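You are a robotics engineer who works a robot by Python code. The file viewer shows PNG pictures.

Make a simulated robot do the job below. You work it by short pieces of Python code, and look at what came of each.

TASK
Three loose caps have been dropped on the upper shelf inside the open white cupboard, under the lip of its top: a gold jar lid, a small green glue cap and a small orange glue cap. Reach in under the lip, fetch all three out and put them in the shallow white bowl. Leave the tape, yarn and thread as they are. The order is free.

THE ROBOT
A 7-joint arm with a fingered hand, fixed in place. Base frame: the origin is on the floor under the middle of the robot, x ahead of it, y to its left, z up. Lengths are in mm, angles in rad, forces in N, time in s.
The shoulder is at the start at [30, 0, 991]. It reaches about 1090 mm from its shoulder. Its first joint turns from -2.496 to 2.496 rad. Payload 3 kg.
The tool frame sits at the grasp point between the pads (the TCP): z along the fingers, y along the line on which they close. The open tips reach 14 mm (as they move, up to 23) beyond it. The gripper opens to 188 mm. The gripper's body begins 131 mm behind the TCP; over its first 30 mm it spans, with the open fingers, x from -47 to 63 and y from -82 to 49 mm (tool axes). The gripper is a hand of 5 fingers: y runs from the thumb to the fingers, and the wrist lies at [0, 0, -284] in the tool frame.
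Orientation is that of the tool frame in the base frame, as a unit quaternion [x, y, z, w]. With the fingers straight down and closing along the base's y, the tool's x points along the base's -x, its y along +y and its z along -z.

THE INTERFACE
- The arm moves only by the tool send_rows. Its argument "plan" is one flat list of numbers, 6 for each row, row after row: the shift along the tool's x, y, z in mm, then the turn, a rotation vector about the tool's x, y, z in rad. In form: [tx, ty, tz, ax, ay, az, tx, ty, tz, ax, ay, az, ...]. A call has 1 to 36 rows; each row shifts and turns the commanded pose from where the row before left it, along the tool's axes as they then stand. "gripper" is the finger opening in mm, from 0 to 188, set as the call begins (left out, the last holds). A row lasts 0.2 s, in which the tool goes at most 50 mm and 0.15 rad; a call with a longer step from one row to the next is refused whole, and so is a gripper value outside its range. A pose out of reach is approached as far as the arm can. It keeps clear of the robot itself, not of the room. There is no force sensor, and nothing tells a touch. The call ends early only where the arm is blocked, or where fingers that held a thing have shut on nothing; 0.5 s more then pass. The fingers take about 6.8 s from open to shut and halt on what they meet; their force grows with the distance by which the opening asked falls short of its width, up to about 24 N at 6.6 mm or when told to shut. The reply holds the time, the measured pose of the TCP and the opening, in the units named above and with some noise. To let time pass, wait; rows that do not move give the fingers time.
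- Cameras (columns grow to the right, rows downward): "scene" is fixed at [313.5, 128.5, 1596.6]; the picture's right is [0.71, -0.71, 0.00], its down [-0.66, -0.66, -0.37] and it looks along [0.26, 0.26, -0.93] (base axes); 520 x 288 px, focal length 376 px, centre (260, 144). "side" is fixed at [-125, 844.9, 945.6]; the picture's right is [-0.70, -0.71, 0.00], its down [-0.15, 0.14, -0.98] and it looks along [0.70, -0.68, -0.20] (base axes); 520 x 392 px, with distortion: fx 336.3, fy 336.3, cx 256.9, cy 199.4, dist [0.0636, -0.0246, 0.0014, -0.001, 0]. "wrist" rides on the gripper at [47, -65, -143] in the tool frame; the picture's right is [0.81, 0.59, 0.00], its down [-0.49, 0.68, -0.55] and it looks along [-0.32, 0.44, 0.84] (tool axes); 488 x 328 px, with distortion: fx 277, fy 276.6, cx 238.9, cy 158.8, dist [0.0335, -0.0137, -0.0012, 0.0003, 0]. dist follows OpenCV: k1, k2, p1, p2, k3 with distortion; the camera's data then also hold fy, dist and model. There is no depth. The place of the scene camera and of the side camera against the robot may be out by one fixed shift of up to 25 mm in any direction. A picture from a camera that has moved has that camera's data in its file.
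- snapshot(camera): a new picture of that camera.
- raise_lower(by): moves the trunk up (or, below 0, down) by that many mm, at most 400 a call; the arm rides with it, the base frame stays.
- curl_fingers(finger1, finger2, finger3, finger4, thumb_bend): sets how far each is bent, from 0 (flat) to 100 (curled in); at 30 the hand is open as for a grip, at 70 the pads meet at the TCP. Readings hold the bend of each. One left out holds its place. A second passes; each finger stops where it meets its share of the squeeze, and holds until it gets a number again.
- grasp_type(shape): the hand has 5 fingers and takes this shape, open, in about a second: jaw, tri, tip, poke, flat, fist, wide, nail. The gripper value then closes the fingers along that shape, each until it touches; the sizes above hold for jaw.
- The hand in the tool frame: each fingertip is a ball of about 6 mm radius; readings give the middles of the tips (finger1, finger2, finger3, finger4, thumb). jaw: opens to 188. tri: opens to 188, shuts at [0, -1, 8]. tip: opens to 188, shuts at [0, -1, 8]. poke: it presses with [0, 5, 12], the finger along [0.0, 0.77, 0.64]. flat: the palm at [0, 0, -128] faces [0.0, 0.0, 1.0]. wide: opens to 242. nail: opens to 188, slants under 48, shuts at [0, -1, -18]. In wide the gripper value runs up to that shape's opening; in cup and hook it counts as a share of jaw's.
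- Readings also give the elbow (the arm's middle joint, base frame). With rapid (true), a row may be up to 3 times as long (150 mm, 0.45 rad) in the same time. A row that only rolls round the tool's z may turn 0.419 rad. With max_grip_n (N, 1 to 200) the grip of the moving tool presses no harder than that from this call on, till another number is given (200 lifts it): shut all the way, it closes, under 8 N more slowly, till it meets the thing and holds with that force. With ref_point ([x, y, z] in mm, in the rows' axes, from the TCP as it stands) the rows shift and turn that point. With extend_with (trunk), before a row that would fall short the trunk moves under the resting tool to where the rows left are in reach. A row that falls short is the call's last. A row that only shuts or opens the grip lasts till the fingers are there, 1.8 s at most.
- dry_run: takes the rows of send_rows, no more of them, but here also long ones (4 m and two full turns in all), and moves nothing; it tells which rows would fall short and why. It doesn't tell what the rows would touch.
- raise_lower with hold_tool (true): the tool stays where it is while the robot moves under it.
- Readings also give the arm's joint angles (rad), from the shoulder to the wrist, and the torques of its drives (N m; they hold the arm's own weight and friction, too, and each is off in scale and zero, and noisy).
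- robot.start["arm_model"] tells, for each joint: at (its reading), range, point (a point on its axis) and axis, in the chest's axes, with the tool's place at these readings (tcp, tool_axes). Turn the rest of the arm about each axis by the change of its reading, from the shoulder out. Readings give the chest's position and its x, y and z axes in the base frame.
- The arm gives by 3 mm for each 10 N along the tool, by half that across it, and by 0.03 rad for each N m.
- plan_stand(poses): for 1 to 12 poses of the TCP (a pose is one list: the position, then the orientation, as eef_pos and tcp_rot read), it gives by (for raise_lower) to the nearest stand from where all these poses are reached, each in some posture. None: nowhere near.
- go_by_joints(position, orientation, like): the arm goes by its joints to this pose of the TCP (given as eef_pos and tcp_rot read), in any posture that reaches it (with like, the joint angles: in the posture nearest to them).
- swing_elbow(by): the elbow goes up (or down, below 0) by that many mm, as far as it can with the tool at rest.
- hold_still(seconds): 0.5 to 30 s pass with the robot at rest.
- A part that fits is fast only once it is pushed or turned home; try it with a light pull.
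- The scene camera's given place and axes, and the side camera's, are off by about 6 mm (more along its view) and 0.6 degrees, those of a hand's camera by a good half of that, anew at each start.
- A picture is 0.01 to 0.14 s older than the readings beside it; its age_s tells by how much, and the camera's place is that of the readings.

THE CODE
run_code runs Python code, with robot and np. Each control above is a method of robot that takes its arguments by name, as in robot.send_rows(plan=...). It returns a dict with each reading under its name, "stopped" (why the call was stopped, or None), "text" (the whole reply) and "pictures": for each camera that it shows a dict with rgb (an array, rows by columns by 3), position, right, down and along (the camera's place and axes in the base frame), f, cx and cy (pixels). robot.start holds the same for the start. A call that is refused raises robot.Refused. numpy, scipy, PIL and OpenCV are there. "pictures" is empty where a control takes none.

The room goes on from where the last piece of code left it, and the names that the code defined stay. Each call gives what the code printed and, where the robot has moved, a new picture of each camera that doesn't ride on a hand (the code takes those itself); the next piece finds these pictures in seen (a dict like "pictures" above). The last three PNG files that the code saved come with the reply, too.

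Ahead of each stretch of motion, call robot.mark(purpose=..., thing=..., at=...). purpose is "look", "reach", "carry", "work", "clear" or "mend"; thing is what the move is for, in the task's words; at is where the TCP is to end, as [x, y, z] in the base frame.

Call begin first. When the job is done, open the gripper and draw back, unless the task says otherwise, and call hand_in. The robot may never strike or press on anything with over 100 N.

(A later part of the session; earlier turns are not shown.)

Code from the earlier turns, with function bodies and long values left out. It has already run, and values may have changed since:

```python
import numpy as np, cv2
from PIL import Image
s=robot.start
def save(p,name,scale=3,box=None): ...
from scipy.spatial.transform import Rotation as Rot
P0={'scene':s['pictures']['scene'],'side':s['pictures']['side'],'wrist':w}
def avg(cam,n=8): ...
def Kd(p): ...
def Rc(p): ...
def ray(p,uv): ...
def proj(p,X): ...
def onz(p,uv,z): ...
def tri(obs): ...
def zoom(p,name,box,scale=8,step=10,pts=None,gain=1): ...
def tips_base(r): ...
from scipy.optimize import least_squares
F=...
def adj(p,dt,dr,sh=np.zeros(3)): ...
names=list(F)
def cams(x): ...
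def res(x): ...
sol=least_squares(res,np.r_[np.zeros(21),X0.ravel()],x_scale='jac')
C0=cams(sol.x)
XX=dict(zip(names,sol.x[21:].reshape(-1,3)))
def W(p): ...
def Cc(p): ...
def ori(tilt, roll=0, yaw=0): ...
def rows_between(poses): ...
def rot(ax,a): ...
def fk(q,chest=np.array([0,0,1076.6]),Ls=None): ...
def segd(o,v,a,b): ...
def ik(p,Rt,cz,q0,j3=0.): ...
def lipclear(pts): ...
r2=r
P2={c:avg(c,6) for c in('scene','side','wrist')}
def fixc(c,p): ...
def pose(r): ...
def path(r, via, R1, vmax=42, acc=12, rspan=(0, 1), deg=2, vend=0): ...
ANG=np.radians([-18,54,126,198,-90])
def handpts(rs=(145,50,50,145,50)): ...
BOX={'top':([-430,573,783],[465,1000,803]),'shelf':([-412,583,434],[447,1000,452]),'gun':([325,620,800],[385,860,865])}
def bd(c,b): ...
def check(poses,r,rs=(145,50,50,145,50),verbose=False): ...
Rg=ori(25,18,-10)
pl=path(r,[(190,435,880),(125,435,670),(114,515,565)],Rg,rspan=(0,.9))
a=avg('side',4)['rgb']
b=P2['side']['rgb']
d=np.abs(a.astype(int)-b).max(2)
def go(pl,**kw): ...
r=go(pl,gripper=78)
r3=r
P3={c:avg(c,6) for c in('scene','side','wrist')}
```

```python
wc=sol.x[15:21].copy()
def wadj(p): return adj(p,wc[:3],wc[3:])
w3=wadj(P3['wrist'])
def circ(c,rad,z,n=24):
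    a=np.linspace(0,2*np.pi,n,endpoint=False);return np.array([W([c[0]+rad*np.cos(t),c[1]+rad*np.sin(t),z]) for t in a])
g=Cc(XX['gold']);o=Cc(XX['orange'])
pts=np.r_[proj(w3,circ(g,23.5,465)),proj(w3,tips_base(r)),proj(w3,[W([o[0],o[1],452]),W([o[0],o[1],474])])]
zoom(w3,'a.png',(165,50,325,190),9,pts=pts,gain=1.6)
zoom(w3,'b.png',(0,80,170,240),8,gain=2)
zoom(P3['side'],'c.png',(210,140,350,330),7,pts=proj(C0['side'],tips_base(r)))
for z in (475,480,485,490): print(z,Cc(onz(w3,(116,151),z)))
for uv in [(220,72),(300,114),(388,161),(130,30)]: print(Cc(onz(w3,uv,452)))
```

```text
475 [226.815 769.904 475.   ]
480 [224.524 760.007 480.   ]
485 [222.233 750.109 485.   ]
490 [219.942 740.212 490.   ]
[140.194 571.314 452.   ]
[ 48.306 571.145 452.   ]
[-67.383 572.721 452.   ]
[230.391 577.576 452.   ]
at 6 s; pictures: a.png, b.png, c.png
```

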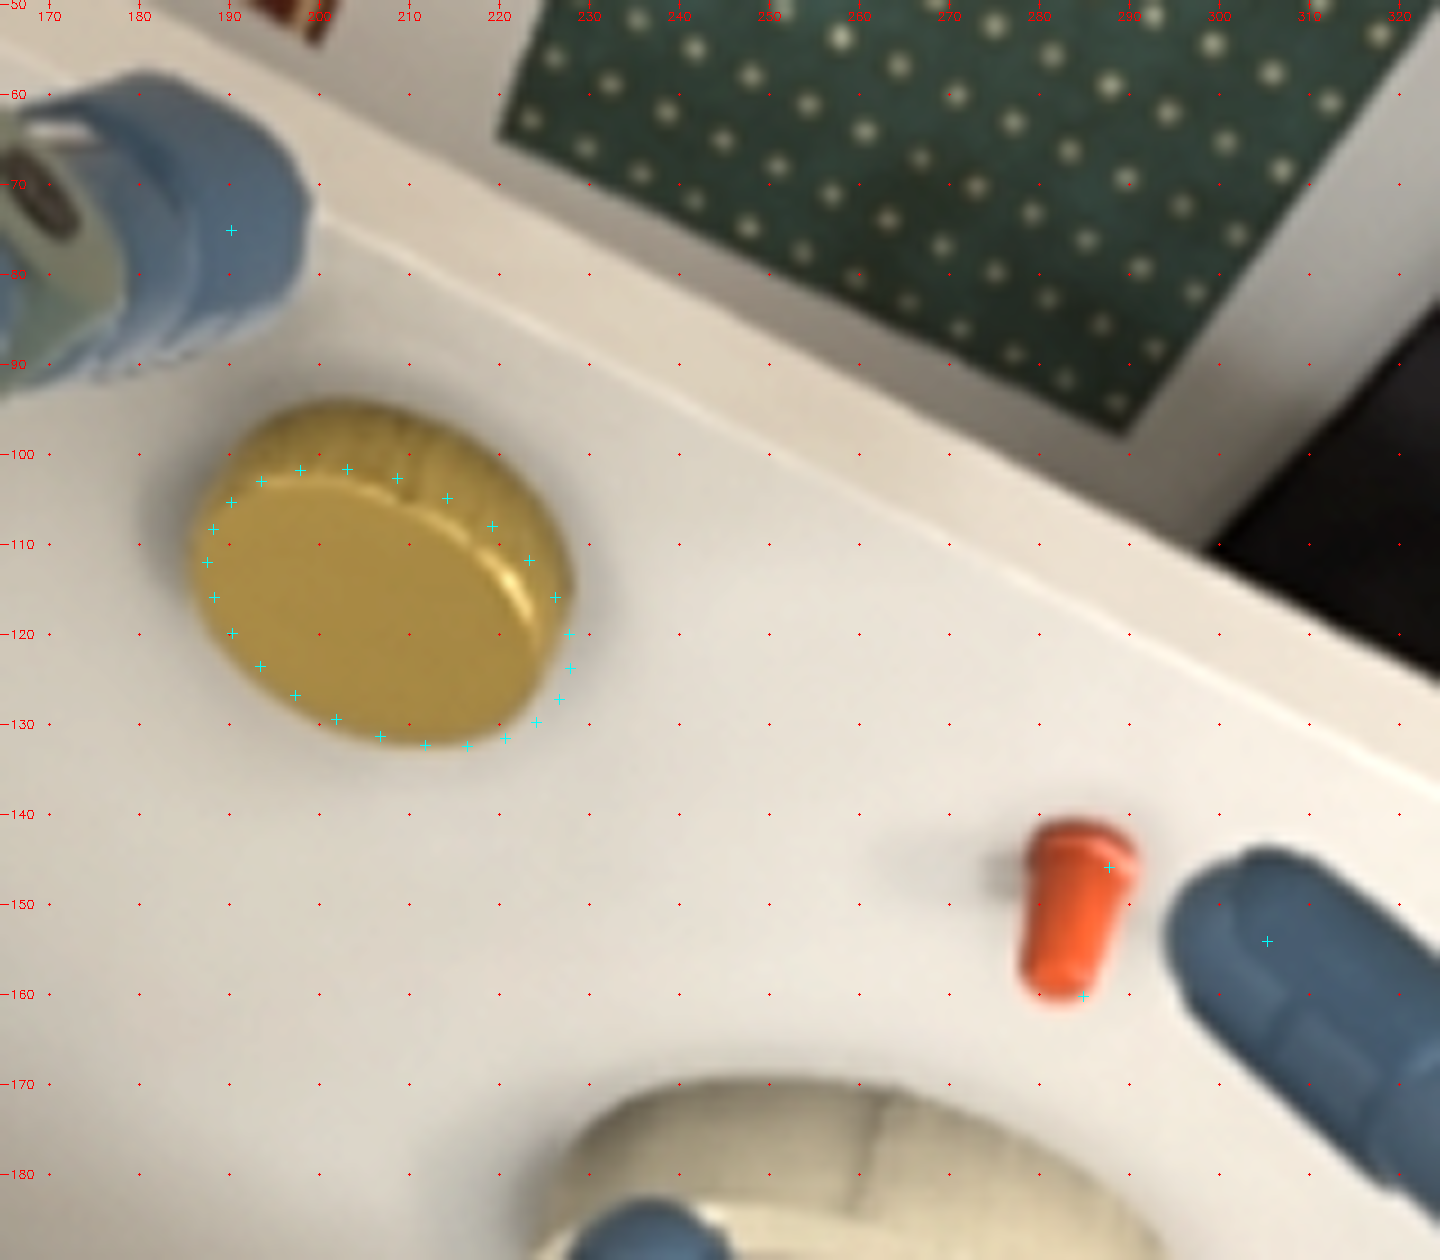

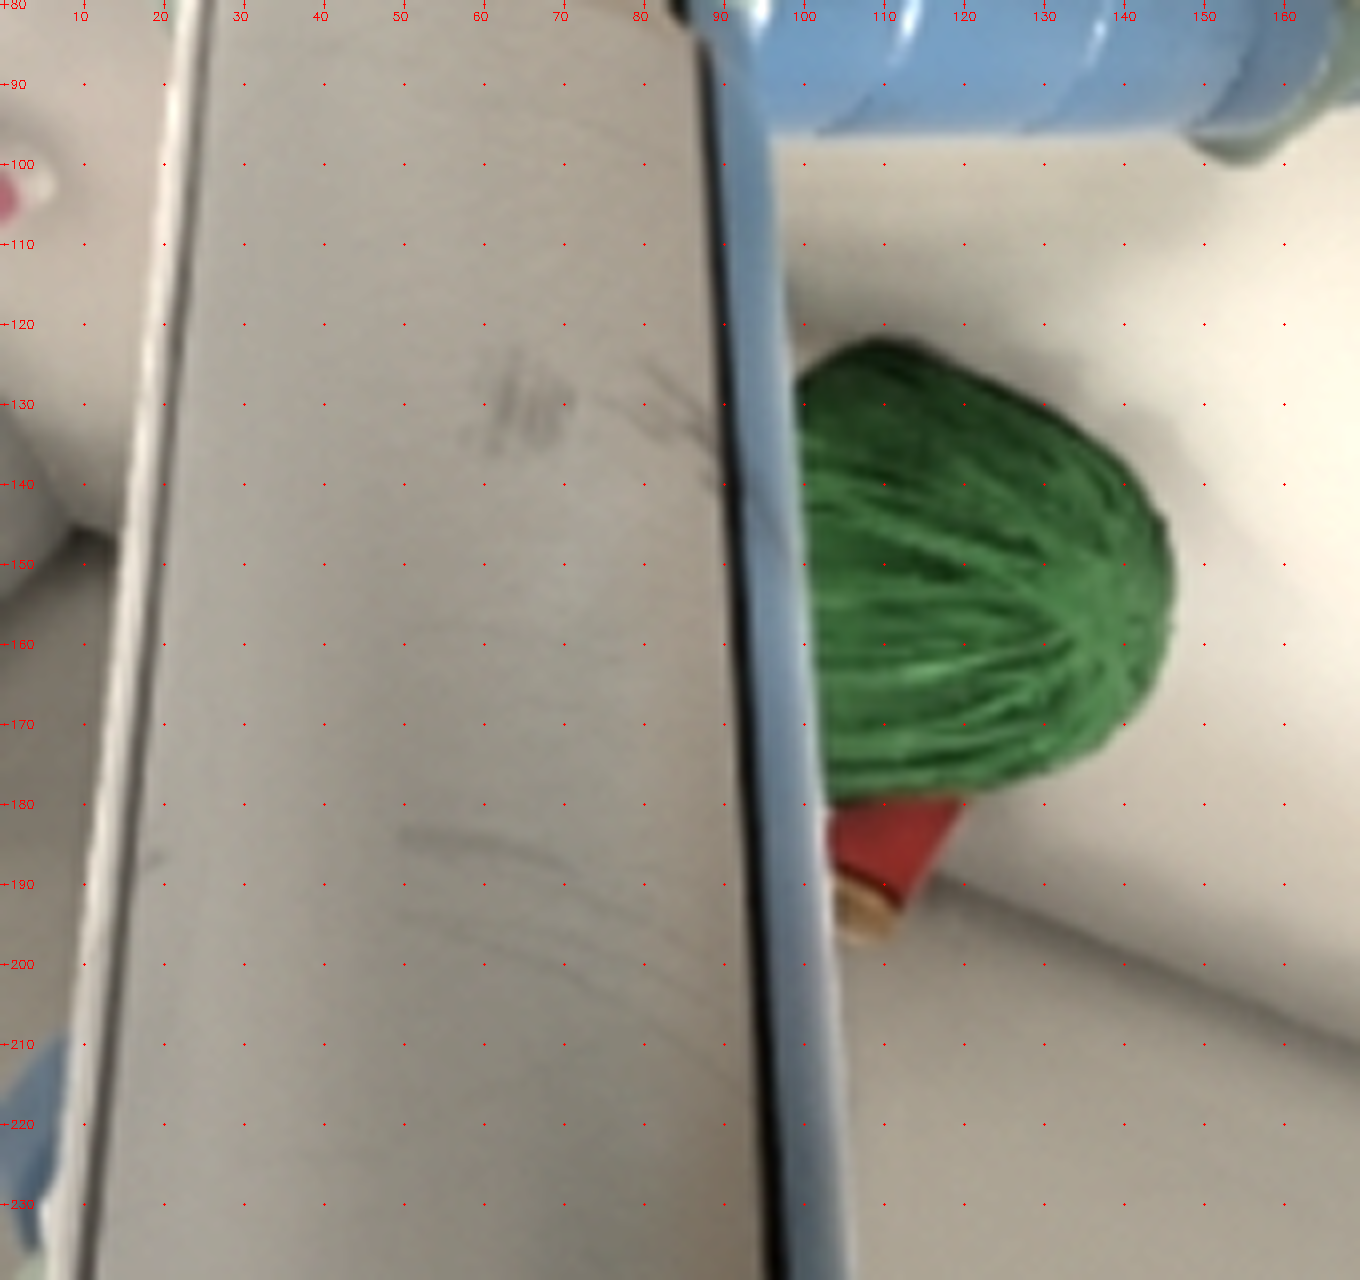

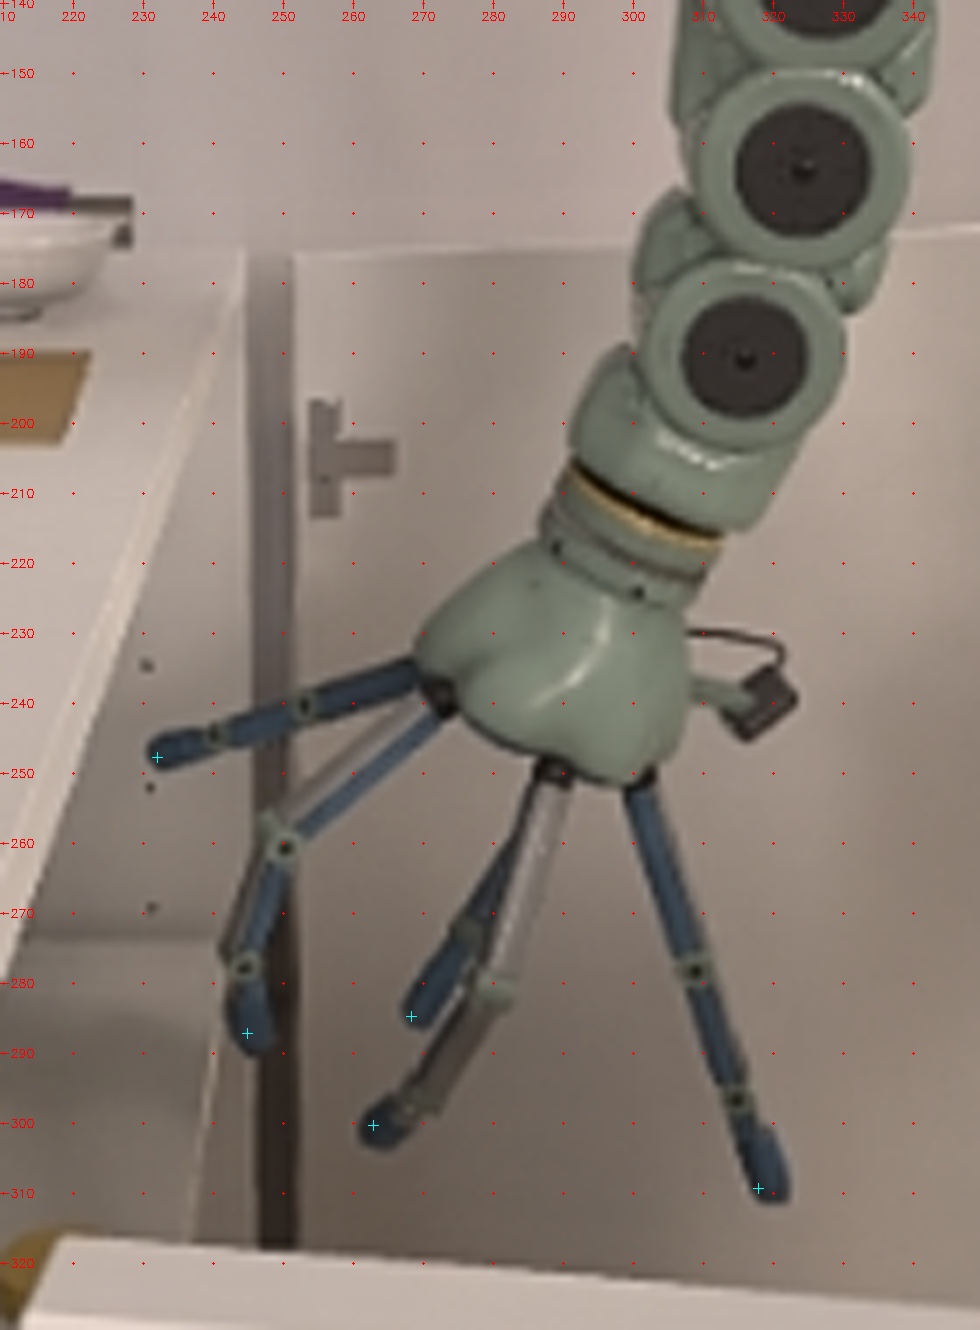

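```python
zoom(P2['wrist'],'a.png',(260,60,400,255),7)
zoom(P3['scene'],'b.png',(190,90,420,240),6,pts=proj(C0['scene'],tips_base(r3)))
zoom(w3,'c.png',(170,50,350,230),7,pts=proj(w3,tips_base(r3)),gain=1.6)
rs=[robot.snapshot(camera='wrist') for i in range(2)];print(rs[0].keys())
def blob(p,box,kind):
    im=p['rgb'][box[1]:box[3],box[0]:box[2]].astype(float);R_,G_,B_=im[...,0],im[...,1],im[...,2]
    bg=np.median(np.r_[B_[0],B_[-1],B_[:,0],B_[:,-1]]);S=(im.max(2)-im.min(2))/(im.max(2)+1)
    k=8;Bu=cv2.resize(B_,None,fx=k,fy=k,interpolation=cv2.INTER_CUBIC)
    fg=np.median(B_[S>S.max()*.7]);m=(Bu<(bg*.92+fg)/2).astype(np.uint8)
    n,l,st,ce=cv2.connectedComponentsWithStats(m);i=1+np.argmax(st[1:,4])
    return (ce[i]+.5)/k-.5+box[:2],st[i,2:4]/k
for nm,p,bx in [('g0s',P0['scene'],(244,172,268,195)),('o0s',P0['scene'],(217,178,232,193)),('n0s',P0['scene'],(195,176,210,192)),
 ('g0',P0['wrist'],(270,67,296,92)),('o0',P0['wrist'],(309,75,324,90)),('n0',P0['wrist'],(331,80,346,95)),
 ('g2',P2['wrist'],(273,73,300,100)),('o2',P2['wrist'],(314,82,330,98)),('n2',P2['wrist'],(338,88,354,103)),
 ('g3',P3['wrist'],(181,91,234,138)),('o3',P3['wrist'],(272,135,293,165)),('nside',P0['side'],(199,356,213,378))]:
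    print(nm,blob(p,bx,0))
```

```text
dict_keys(['stopped', 'text', 'taken', 'pictures'])
g0s (array([256.201, 183.271]), array([15.375, 15.75 ]))
o0s (array([224.483, 185.22 ]), array([4.375, 5.125]))
n0s (array([202.382, 183.904]), array([4.375, 5.125]))
g0 (array([282.633,  79.184]), array([17.125, 17.5  ]))
o0 (array([316.313,  82.476]), array([5.375, 5.625]))
n0 (array([338.58 ,  87.621]), array([5.5  , 5.625]))
g2 (array([285.793,  86.277]), array([18.25 , 18.625]))
o2 (array([321.777,  89.839]), array([5.75, 6.5 ]))
n2 (array([345.588,  95.268]), array([6.375, 6.375]))
g3 (array([205.931, 112.468]), array([44.875, 39.75 ]))
o3 (array([283.416, 149.878]), array([12.5  , 20.125]))
nside (array([207.341, 367.41 ]), array([ 7.   , 13.375]))
at 6 s; pictures: a.png, b.png, c.png
```

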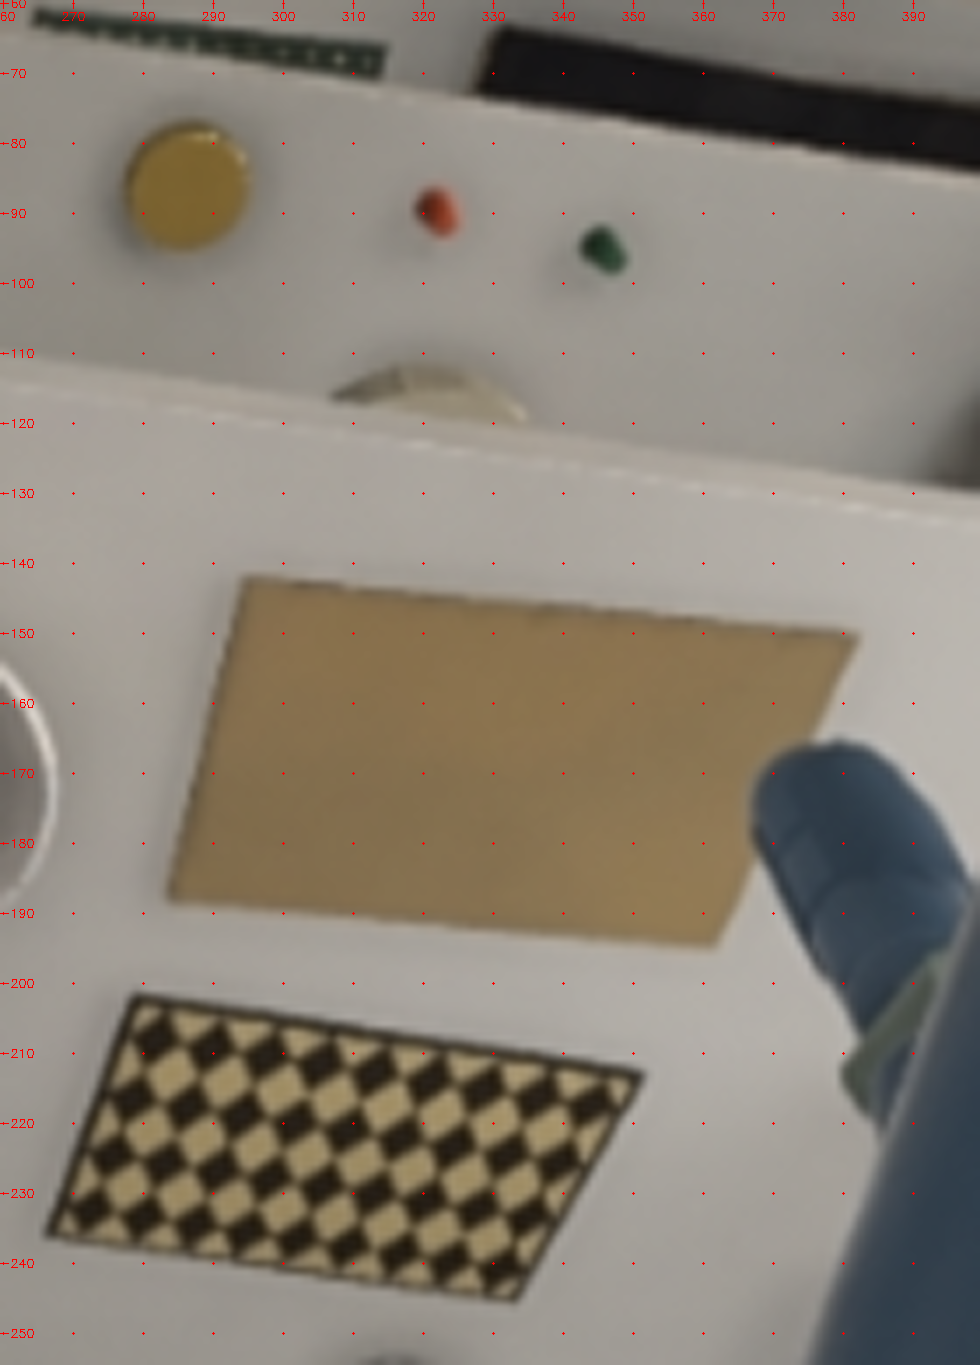

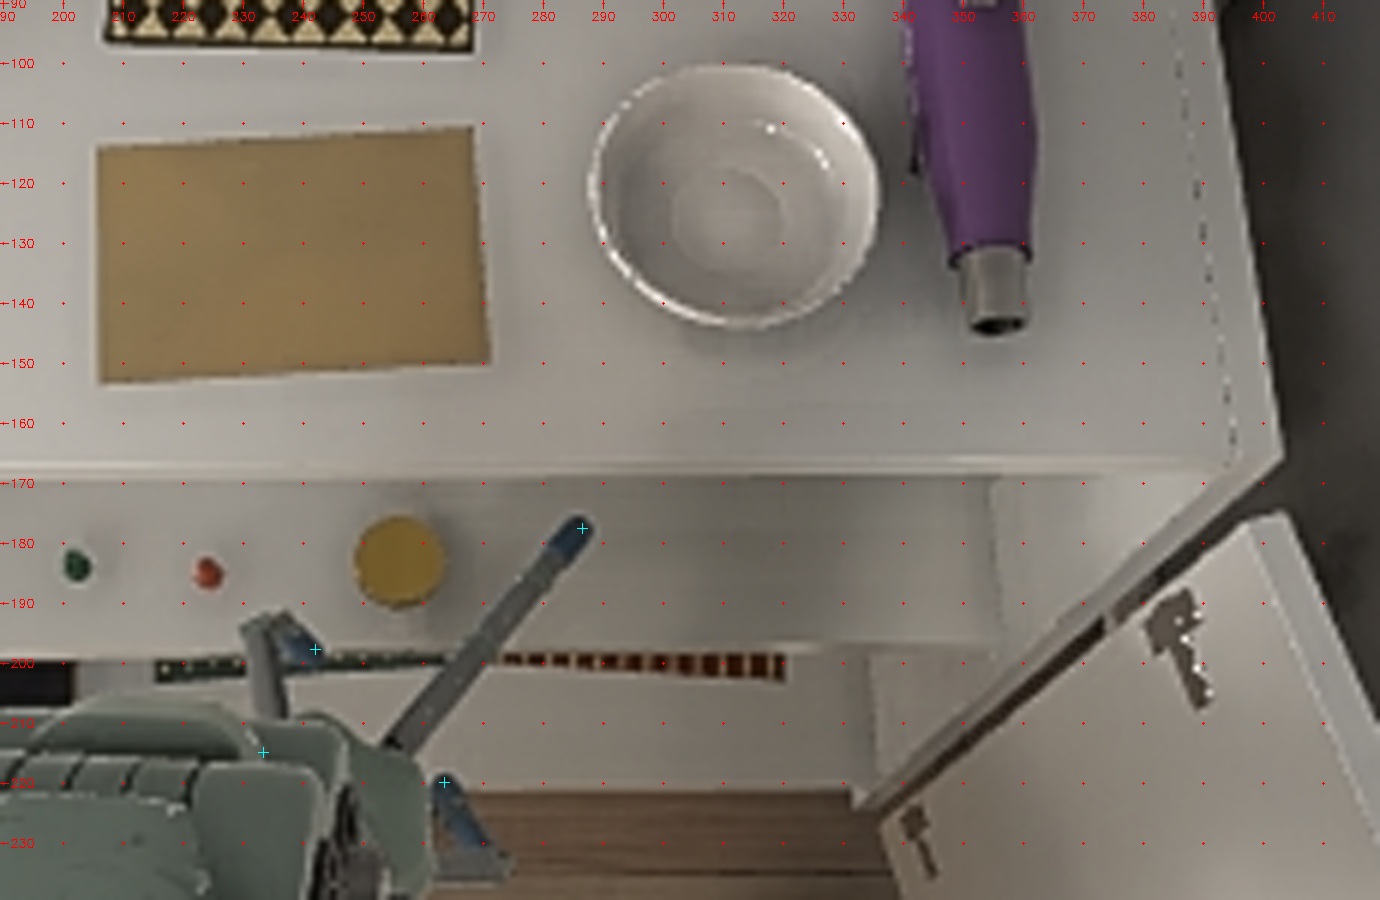

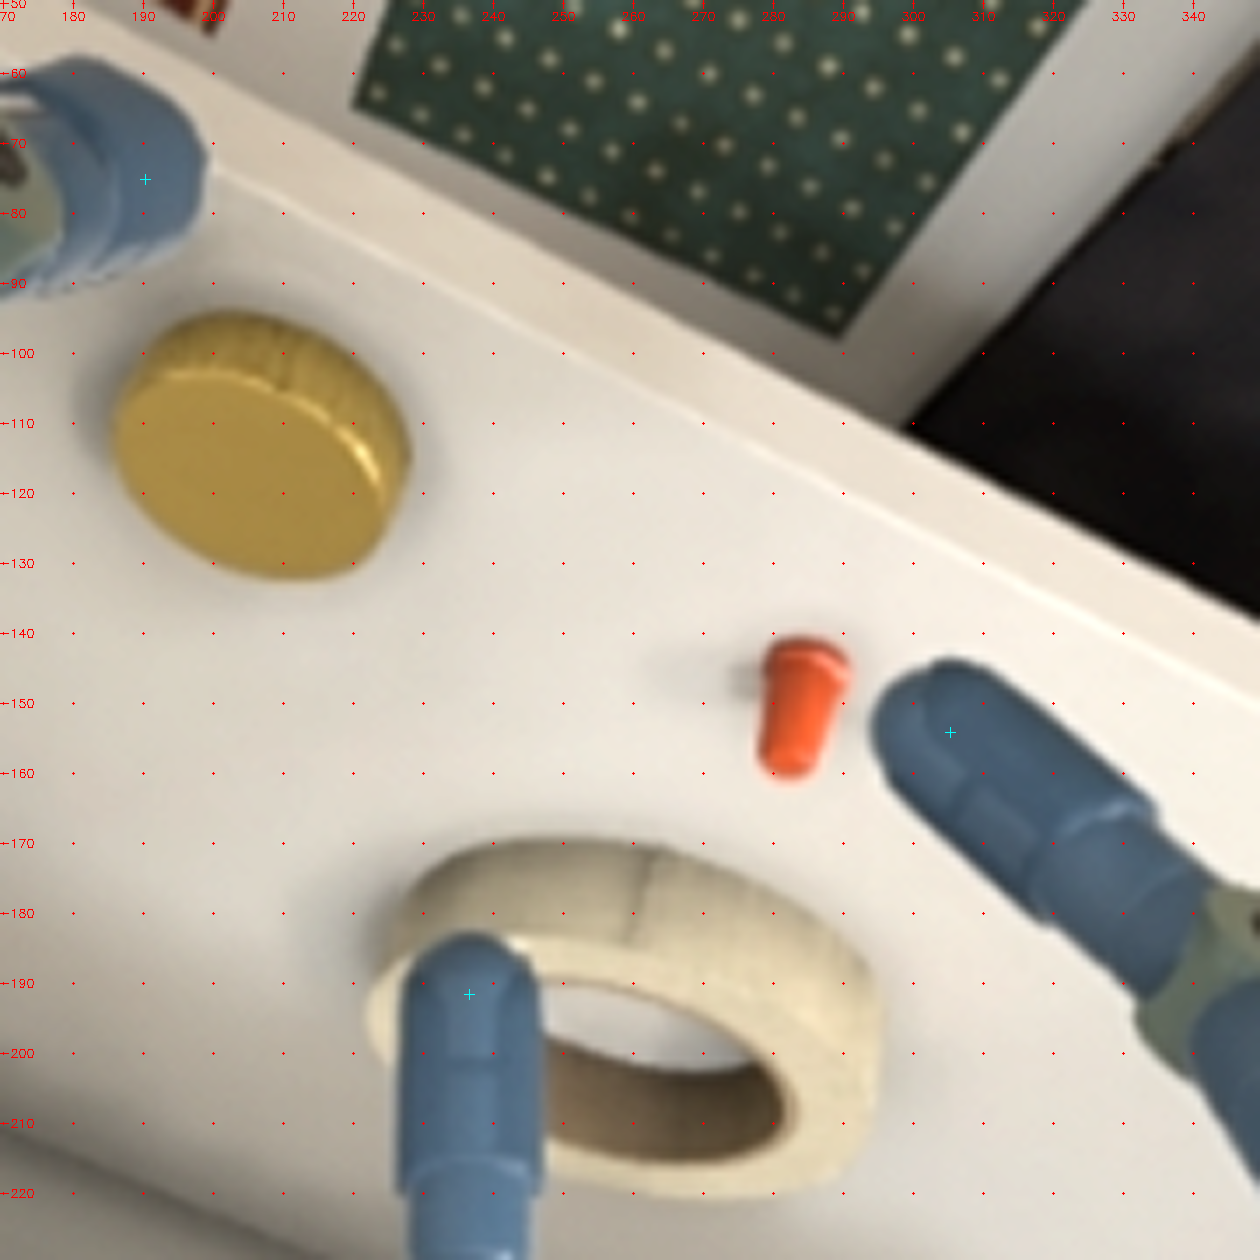

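```python
V={'scene':P0['scene'],'side':P0['side'],'wrist':P0['wrist'],'w2':P2['wrist'],'w3':P3['wrist']}
F['gold']=dict(scene=(256.1,183.25),wrist=(282.9,79.1),w2=(286.1,86.2),w3=(207.05,113.15))
F['orange']=dict(scene=(224.35,185.2),wrist=(316.4,82.5),w2=(321.85,89.85),w3=(283.7,150.0))
F['green']=dict(scene=(202.35,183.9),wrist=(338.6,87.55),w2=(345.6,95.25),side=(207.4,367.2))
for k,uv in dict(pFR=(294.4,141.8),pFL=(382.7,150),pBL=(361.7,195),pBR=(283,188.3),cFR=(278.4,201.3),cFL=(352,212.7),cBL=(333.5,245.7),cBR=(265.6,236.3)).items():F[k]['w2']=uv
F['tFR']['scene']=(403.3,165.7);F['sFR']['scene']=(356.5,196.5)
def tips_nom(r,rs=None):
    t=np.array(r['fingertips'],float);rr=np.sum(t[:,:2]*np.c_[np.cos(ANG),np.sin(ANG)],1)
    z=np.where(rr>140,-19,7.5)
    return np.c_[rr*np.cos(ANG),rr*np.sin(ANG),z]
def tb(r): return Rot.from_quat(r['tcp_rot']).apply(tips_nom(r))+r['eef_pos']
T0,T2,T3=tb(s),tb(r2),tb(r3)
known=[('side',T0[0],(310.7,62.2)),('side',T0[1],(269.2,58.5)),('side',T0[2],(236.3,65)),('side',T0[3],(257.2,71.6)),('side',T0[4],(298.5,70.2)),
('scene',T0[1],(290.7,149.5)),('scene',T0[2],(344.5,96.5)),
('side',T2[0],(327.3,76.5)),('side',T2[1],(269,87.1)),('side',T2[2],(236.7,91.2)),('side',T2[3],(251.3,87.1)),('side',T2[4],(297.8,93.9)),
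('side',T3[0],(319.3,309.1)),('side',T3[1],(263.5,300.8)),('side',T3[2],(245.7,287.7)),('side',T3[3],(232.7,247.3)),('side',T3[4],(269.2,284.3)),
('scene',T3[3],(286,177.7)),('scene',T3[4],(263.6,220.5)),('scene',T3[2],(241.5,198.3))]
# fingertips in the wrist camera, in the tool frame
def toolcam(p,r):
    p0,R=pose(r);q=dict(p);q['position']=R.inv().apply(p['position']-p0)
    for k in('right','down','along'):q[k]=R.inv().apply(p[k])
    return q
for p,rr in((P0['wrist'],s),(P2['wrist'],r2),(P3['wrist'],r3)):
    q=toolcam(p,rr);print(q['position'],q['right'],q['along'])
TC=toolcam(P0['wrist'],s)
def tipT(i,rr,z=7.7): return np.array([rr*np.cos(ANG[i]),rr*np.sin(ANG[i]),z])
knownT=[(tipT(2,100),(237.3,241.8)),(tipT(1,100),(377.5,175)),(tipT(2,45.5),(236.7,191.6)),(tipT(1,45.5),(303.6,153.6)),(tipT(4,45),(188,73.5))]
def bundle():
    global names
    names=list(F);wv=[k for k in V if k[0]=='w'];nb=21+6*len(wv)
    def cams(x):
        C={'scene':adj(V['scene'],x[3:6],x[6:9],x[:3]),'side':adj(V['side'],x[9:12],x[12:15],x[:3]),'T':adj(TC,x[15:18],x[18:21])}
        for i,k in enumerate(wv):
            e=x[21+6*i:27+6*i];C[k]=adj(V[k],x[15:18]+e[:3],x[18:21]+e[3:])
        return C
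    def res(x):
        C=cams(x);X=x[nb:].reshape(-1,3);r=[x[:3]/12,x[3:6]/[3,3,5],x[6:9]/.006,x[9:12]/[3,3,5],x[12:15]/.006,x[15:18]/[2,2,3],x[18:21]/.004,x[21:nb]/np.tile([.3]*3+[.001]*3,len(wv))]
        for n,Xi in zip(names,X):
            for c,uv in F[n].items(): r.append((proj(C[c],Xi)[0]-uv)/(.25 if n in('gold','orange','green') else .45))
        for c,Xi,uv in known: r.append((proj(C[c],Xi)[0]-uv)/.5)
        for Xi,uv in knownT: r.append((proj(C['T'],Xi)[0]-uv)/1.)
        z=X[:10,2]; r.append((z-z.mean())/.7)
        return np.concatenate(r)
    X0=np.array([tri([(V[c],uv) for c,uv in F[n].items()])[0] for n in names])
    so=least_squares(res,np.r_[np.zeros(nb),X0.ravel()],x_scale='jac')
    sd=np.sqrt(np.diag(np.linalg.inv(so.jac.T@so.jac)));X=dict(zip(names,so.x[nb:].reshape(-1,3)))
    print(so.cost,len(so.fun)-len(so.x),so.x[:21],sd[15:21])
    for i,n in enumerate(names):
        if i>7:print(n,Cc(X[n]),sd[nb+3*i:nb+3+3*i])
    return cams(so.x),X,so.x[15:21]
C0,XX,wc=bundle()
# lid size from the w3 outline
g=Cc(XX['gold'])
def f(x):
    uv=np.r_[proj(C0['w3'],circ(g+[x[2],x[3],0],x[0],g[2]-x[1]/2,90)),proj(C0['w3'],circ(g+[x[2],x[3],0],x[0],g[2]+x[1]/2,90))]
    return np.r_[uv.min(0)-[185.7,93.8],uv.max(0)-[228.4,132.5]]
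x=least_squares(f,[23,13,0,0]).x;print('lid r,h',x,'shelf',g[2]-x[1]/2)
pts=np.r_[proj(C0['w3'],circ(g,x[0],g[2]-x[1]/2)),proj(C0['w3'],circ(g,x[0],g[2]+x[1]/2))]
o=Cc(XX['orange']);zs=g[2]-x[1]/2
pts=np.r_[pts,proj(C0['w3'],circ(o,7,zs,10)),proj(C0['w3'],circ(o,4.5,zs+21,10))]
zoom(w3,'a.png',(175,85,305,170),11,pts=pts,gain=1.6)
```

```text
[  47.085  -65.6   -142.606] [0.81  0.587 0.002] [-0.322  0.441  0.838]
[  48.988  -66.3   -143.802] [0.809 0.588 0.002] [-0.323  0.441  0.838]
[  47.517  -66.64  -145.039] [0.81  0.586 0.002] [-0.32   0.44   0.839]
28.051776636507327 123 [ 9.817 -6.676  9.457 -1.011  1.488 -2.533  0.007 -0.003 -0.005 -1.839 -0.652  4.625  0.002  0.007 -0.004  2.898  0.158 -0.835  0.006  0.004  0.002] [0.428 0.42  0.754 0.001 0.002 0.002]
tFL [-427.58   574.893  801.526] [1.425 1.267 0.883]
tFR [467.738 573.89  801.618] [0.962 0.842 0.835]
green [-35.256 630.639 458.251] [0.717 0.679 0.92 ]
gold [134.053 631.425 455.454] [0.748 0.855 1.165]
orange [ 34.414 625.362 459.297] [0.621 1.034 1.181]
sFR [448.734 586.059 450.362] [1.474 1.165 2.148]
doorL [-408.797  551.712  799.046] [1.352 1.321 1.062]
lid r,h [23.384 14.472 -0.355  1.062] shelf 448.2180654377867
at 6 s; pictures: a.png
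```

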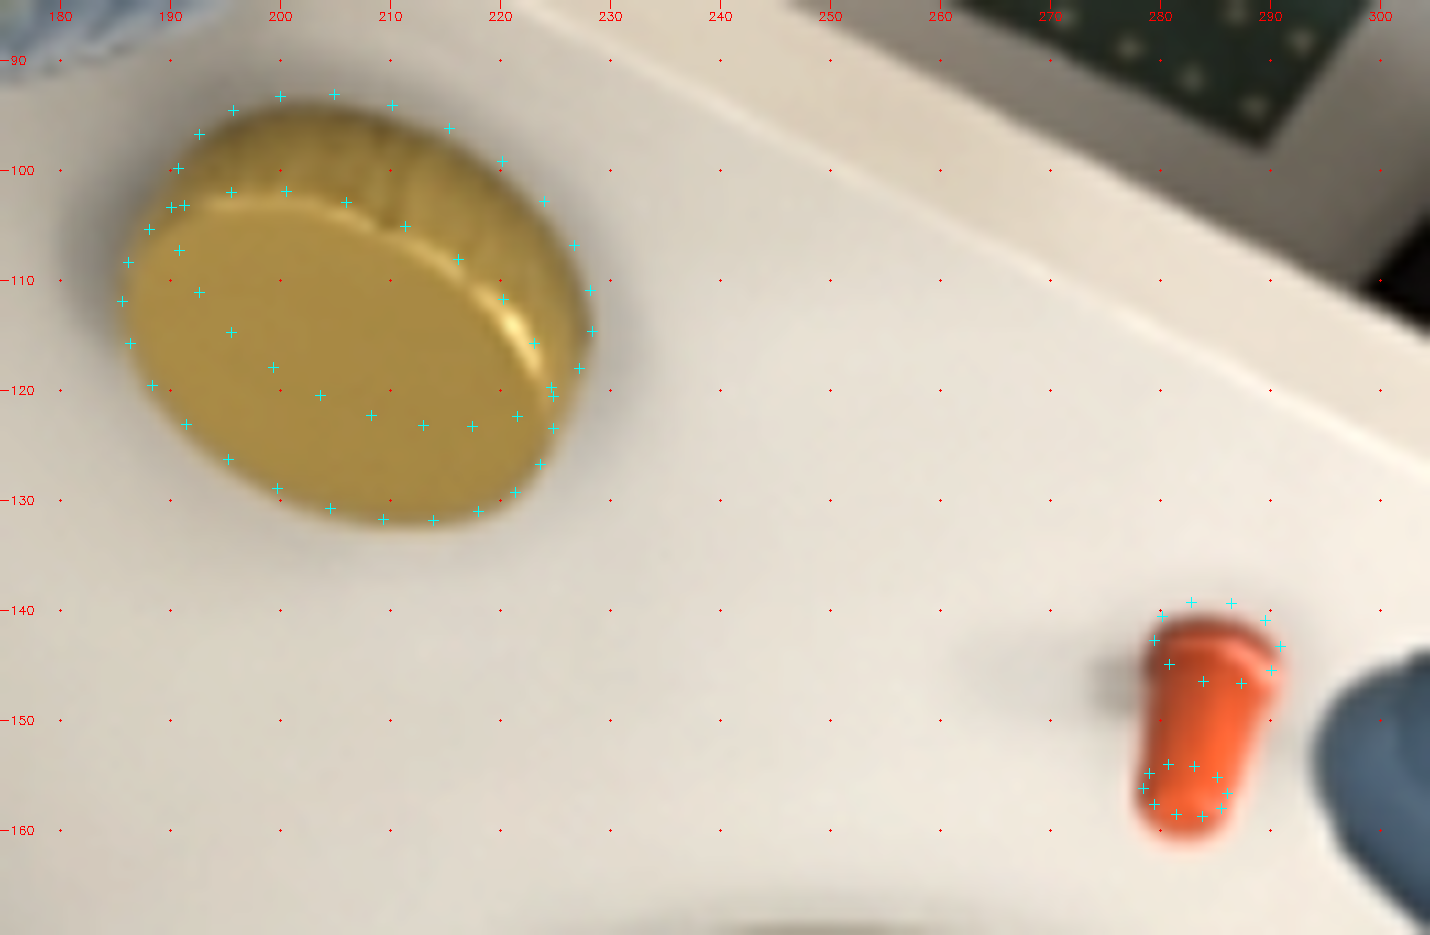

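```python
for i in range(4):
    p=robot.snapshot(camera='wrist')['pictures']['wrist'];print(p['position'],p['along'],blob(p,(272,135,293,165),0)[0])
print(P3['wrist']['position'],P3['wrist']['along'],pl[-1][0]+pl[-1][1].apply([47,-65,-143]), r3['eef_pos'],pl[-1][0])
print(r3['pictures'].keys(), P2['wrist']['position'])
```

```text
[371.9 174.5 669. ] [ 0.436  0.694 -0.573] [283.394 149.878]
[371.9 174.5 669. ] [ 0.436  0.694 -0.573] [283.405 149.881]
[371.9 174.5 669. ] [ 0.436  0.694 -0.573] [283.401 149.88 ]
[371.9 174.5 669. ] [ 0.436  0.694 -0.573] [283.412 149.876]
[371.9 174.5 669. ] [ 0.436  0.694 -0.573] [374.038 177.011 667.222] [443.3, 283.7, 565.5] [444.357 284.197 565.   ]
dict_keys([]) [ 494.8   72.7 1202. ]
at 6 s; pictures: none, as the robot has not moved
```

```python
BOX['shelf']=([-412,585,431],[447,1000,449]);BOX['top']=([-430,574,783],[468,1000,803])
def mid2(rr): return (tipT(1,rr,7.5)+tipT(4,rr,7.5))/2
gp=W([133.8,632,458.2])-Rg.apply(mid2(30.9));print(gp,Cc(gp))
gc=Cc(gp)
pl=path(r,[gc+[-5,-38,50],gc+[-1,-7,20]],Rg,vmax=30)
check(pl,r,(145,40,40,145,40),True)
print(Cc(Rg.apply([[-138,-45,-19],[138,-45,-19],tipT(2,31),tipT(1,39),tipT(4,39)])+gp))
```

```text
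[545.477 356.221 469.033] [134.752 637.401 469.033]
[114. 514. 566.] [-0.54  0.43 -0.09  0.49 -0.01 -0.18 -1.13] {'top': 112, 'shelf': 111, 'gun': 195, 'body': 217, 'armlip': 103, '-ik': 0}
[115. 519. 563.] [-0.53  0.43 -0.09  0.48 -0.   -0.17 -1.14] {'top': 112, 'shelf': 106, 'gun': 196, 'body': 222, 'armlip': 98, '-ik': 0}
[118. 535. 554.] [-0.52  0.45 -0.09  0.46  0.   -0.15 -1.15] {'top': 110, 'shelf': 90, 'gun': 199, 'body': 238, 'armlip': 84, '-ik': 0}
[122. 559. 540.] [-0.51  0.47 -0.09  0.41  0.02 -0.12 -1.19] {'top': 113, 'shelf': 67, 'gun': 206, 'body': 263, 'armlip': 64, '-ik': 0}
[126. 584. 524.] [-0.5   0.5  -0.09  0.37  0.07 -0.09 -1.25] {'top': 123, 'shelf': 48, 'gun': 215, 'body': 288, 'armlip': 48, '-ik': 0}
[130. 605. 510.] [-0.49  0.53 -0.09  0.33  0.14 -0.06 -1.35] {'top': 137, 'shelf': 34, 'gun': 225, 'body': 309, 'armlip': 35, '-ik': 0}
[132. 619. 499.] [-0.49  0.55 -0.08  0.29  0.26 -0.04 -1.48] {'top': 148, 'shelf': 23, 'gun': 232, 'body': 324, 'armlip': 27, '-ik': 0}
[133. 628. 492.] [-0.51  0.56 -0.07  0.27  0.37 -0.02 -1.6 ] {'top': 155, 'shelf': 16, 'gun': 238, 'body': 332, 'armlip': 22, '-ik': 0}
[134. 630. 489.] [-0.52  0.57 -0.06  0.27  0.41 -0.02 -1.65] {'top': 158, 'shelf': 13, 'gun': 240, 'body': 335, 'armlip': 20, '-ik': 0}
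8 rows; max 29.8 0.001 {'top': np.float64(110.3), 'shelf': np.float64(13.0), 'gun': np.float64(194.7), 'body': np.float64(216.8), 'armlip': np.float64(20.4), '-ik': np.float64(-0.0)}
every row is in reach
[[235.969 719.387 535.843]
 [110.665 499.913 424.909]
 [121.32  666.154 472.653]
 [ 96.893 636.29  456.961]
 [169.948 623.408 456.961]]
at 6 s; pictures: scene, side
```

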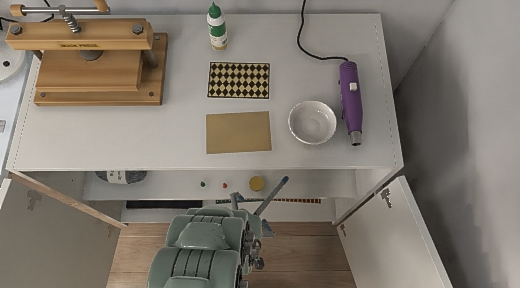

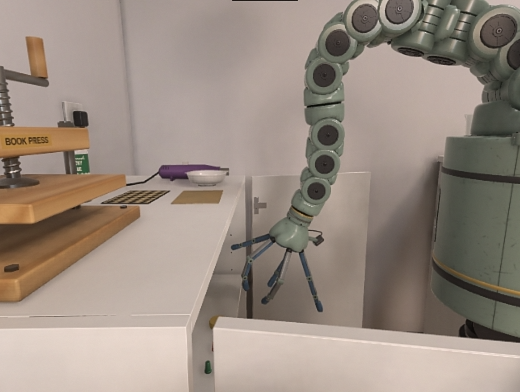

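```python
Rg=ori(28,18,-10)
gp=W([133.8,632,458.2])-Rg.apply(mid2(30.9));gc=Cc(gp)
robot.mark(purpose='reach',thing='gold jar lid',at=[float(x) for x in gp])
pl=path(r,[gc+[-5,-38,50],gc+[-1,-6,20]],Rg,vmax=30)
check(pl,r,(145,40,40,145,40))
r=go(pl,gripper=68);r4=r
P4={c:avg(c,6) for c in('scene','side','wrist')}
w4=wadj(P4['wrist']);print(toolcam(P4['wrist'],r)['position'])
g=np.array([133.8,632,455.4])
pts=np.r_[proj(w4,circ(g,23.4,448.2)),proj(w4,circ(g,23.4,462.7)),proj(C0['T'],tips_nom(r))]
save(w4,'b.png',3)
zoom(w4,'a.png',(170,60,320,210),8,pts=pts,gain=1.6)
```

```text
8 rows; max 29.8 0.014 {'top': np.float64(110.9), 'shelf': np.float64(13.1), 'gun': np.float64(194.7), 'body': np.float64(216.8), 'armlip': np.float64(34.7), '-ik': np.float64(-0.0)}
every row is in reach
time: 8.5
eef_pos: [541.0, 351.8, 488.0]
tcp_rot: [-0.146, 0.96, 0.108, 0.214]
width: 68.3
shape: tip
bend: [0.0, 56.0, 56.0, 0.0, 55.0]
fingertips: [[139.9, -45.2, -19.3], [23.7, 32.1, 7.2], [-22.7, 32.1, 7.3], [-139.2, -45.2, -18.4], [-0.4, -40.1, 7.4]]
joint angles: [-0.527, 0.565, -0.052, 0.283, 0.106, -0.056, -1.354]
joint torques: [-0.22, -14.91, -0.91, -2.77, -0.35, -0.25, 0.1]
elbow: [366.9, 225.7, 962.4]
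joints allow a turn about the tool's z of: [6.283, -3.665]
trunk travel left (down, up): [-35.0, 455.0]
chest position: [-0.5, -0.1, 1020.2]
chest axes: [[1.0, 0.0, 0.0], [0.0, 1.0, 0.0001], [0.0, -0.0001, 1.0]]
stopped None TCP [134.704 631.109 488.   ] err [ 0.938 -0.548 -1.305] 0.006202773691893428
[  48.122  -66.449 -144.844]
at 8 s; pictures: scene, side, b.png, a.png
```

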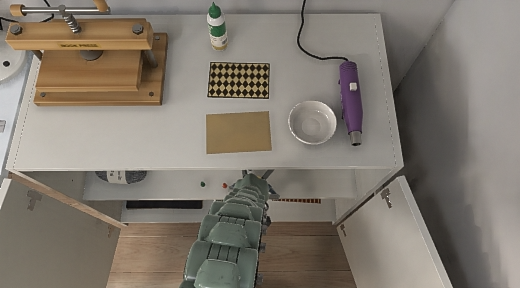

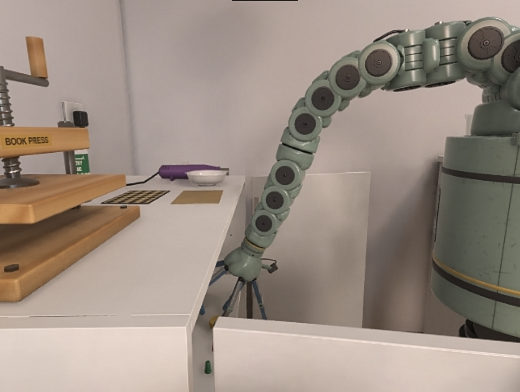

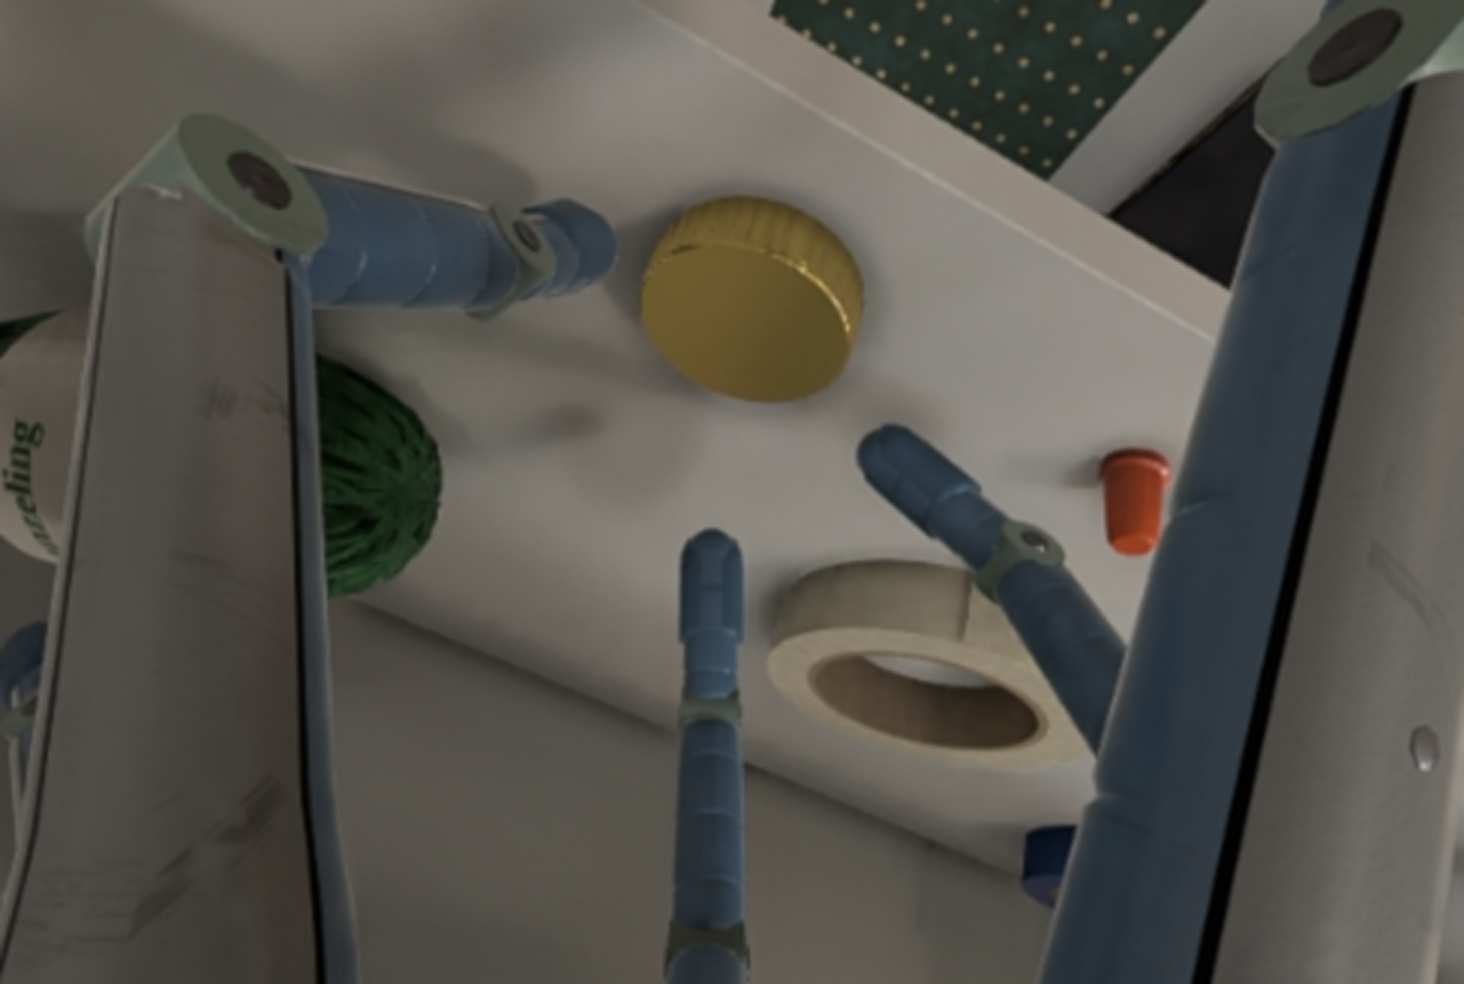

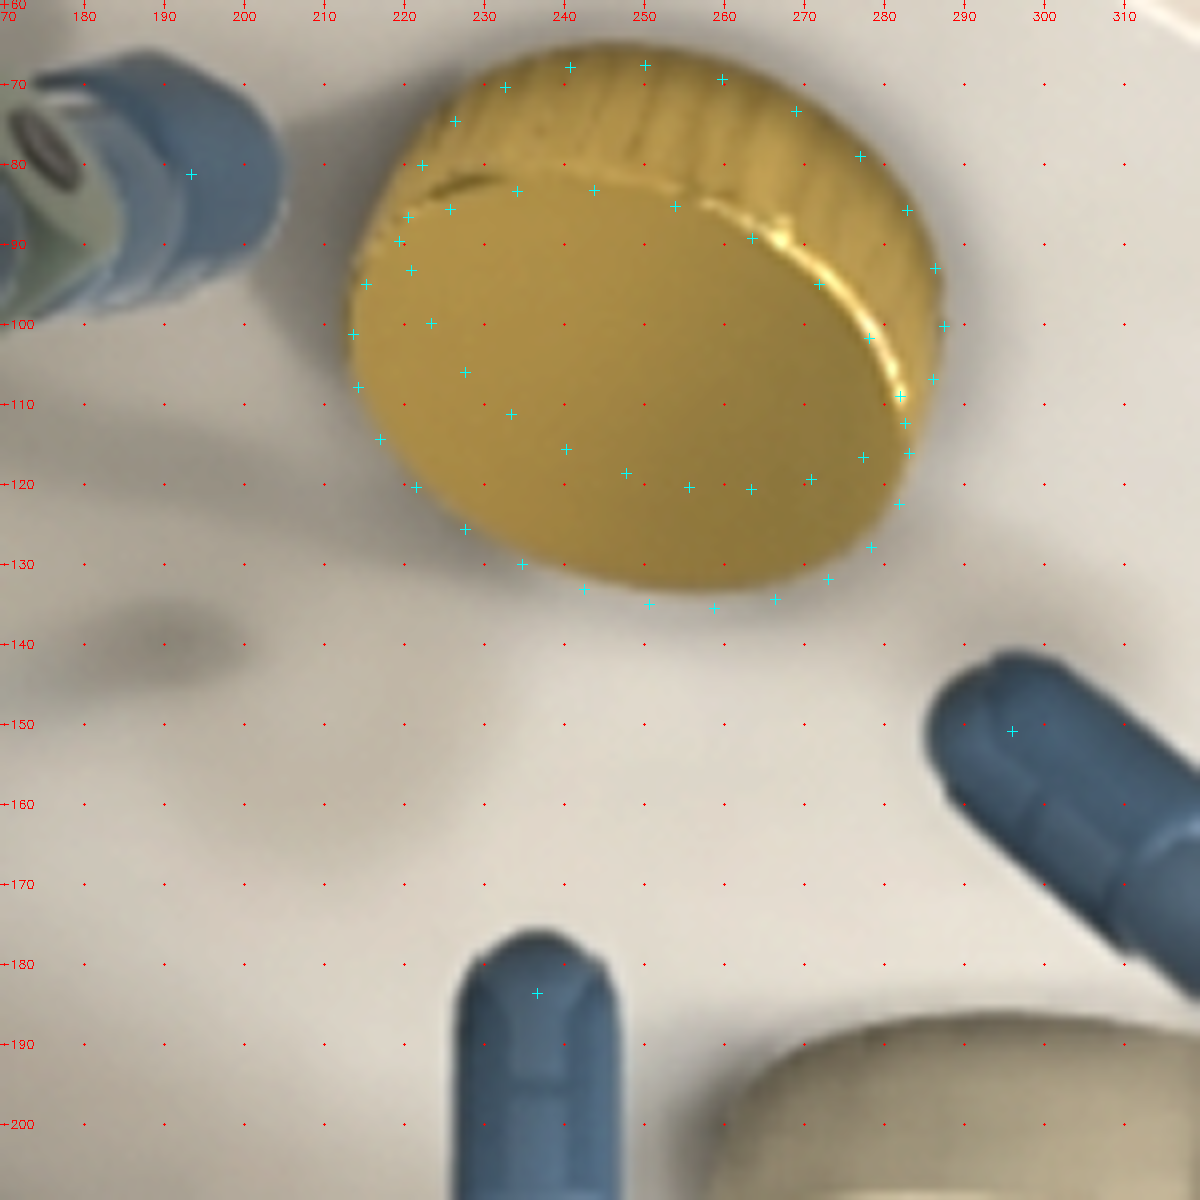

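```python
from scipy.ndimage import map_coordinates
def outline(p,c,rmin,rmax,chan,n=72,skip=None):
    im=p['rgb'].astype(float);S=chan(im);out=[]
    for a in np.linspace(0,2*np.pi,n,endpoint=False):
        if skip and skip(np.degrees(a)):continue
        t=np.arange(rmin,rmax,.1);v=map_coordinates(S,[c[1]+t*np.sin(a),c[0]+t*np.cos(a)],order=3)
        d=v[:-8]-v[8:];i=np.argmax(d)+4;out.append([c[0]+t[i]*np.cos(a),c[1]+t[i]*np.sin(a)])
    return np.array(out)
def hulld(uv,E):
    h=cv2.convexHull(uv.astype(np.float32),returnPoints=False)[:,0];H=uv[h];D=np.roll(H,-1,0)-H;N=np.c_[D[:,1],-D[:,0]];N/=np.linalg.norm(N,axis=1)[:,None]
    if ((H.mean(0)-H)*N).sum(1).mean()>0:N=-N
    return np.max(((E[:,None]-H[None])*N[None]).sum(2),1)
gch=lambda im:(im[...,0]+im[...,1])/2-im[...,2]*1.1
E3=outline(P3['wrist'],(207,113),13,27,gch);E4=outline(P4['wrist'],(250,99),26,43,gch)
def lidpts(c,rad,h): return np.r_[circ(c,rad,c[2]-h/2,60),circ(c,rad,c[2]+h/2,60)]
for nm,p,E in(('w3',wadj(P3['wrist']),E3),('w4',w4,E4)):
    so=least_squares(lambda x:hulld(proj(p,lidpts([x[0],x[1],455.4],x[2],x[3])),E),[134,632,23,14],loss='soft_l1',f_scale=.3)
    c=W([so.x[0],so.x[1],455.4]);print(nm,so.x,np.std(so.fun),proj(p,c));F['gold'][nm]=tuple(proj(p,c)[0])
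V['w4']=P4['wrist']
zoom(w4,'a.png',(355,140,400,195),16,gain=1.6,step=5)
zoom(w3,'b.png',(270,132,300,168),24,gain=1.6,step=5)
```

```text
w3 [134.473 633.039  23.735  13.205] 0.17325604038371162 [[206.815 114.19 ]]
w4 [134.86  630.611  23.713  13.596] 0.26645973536520073 [[249.911 102.16 ]]
at 8 s; pictures: a.png, b.png
```

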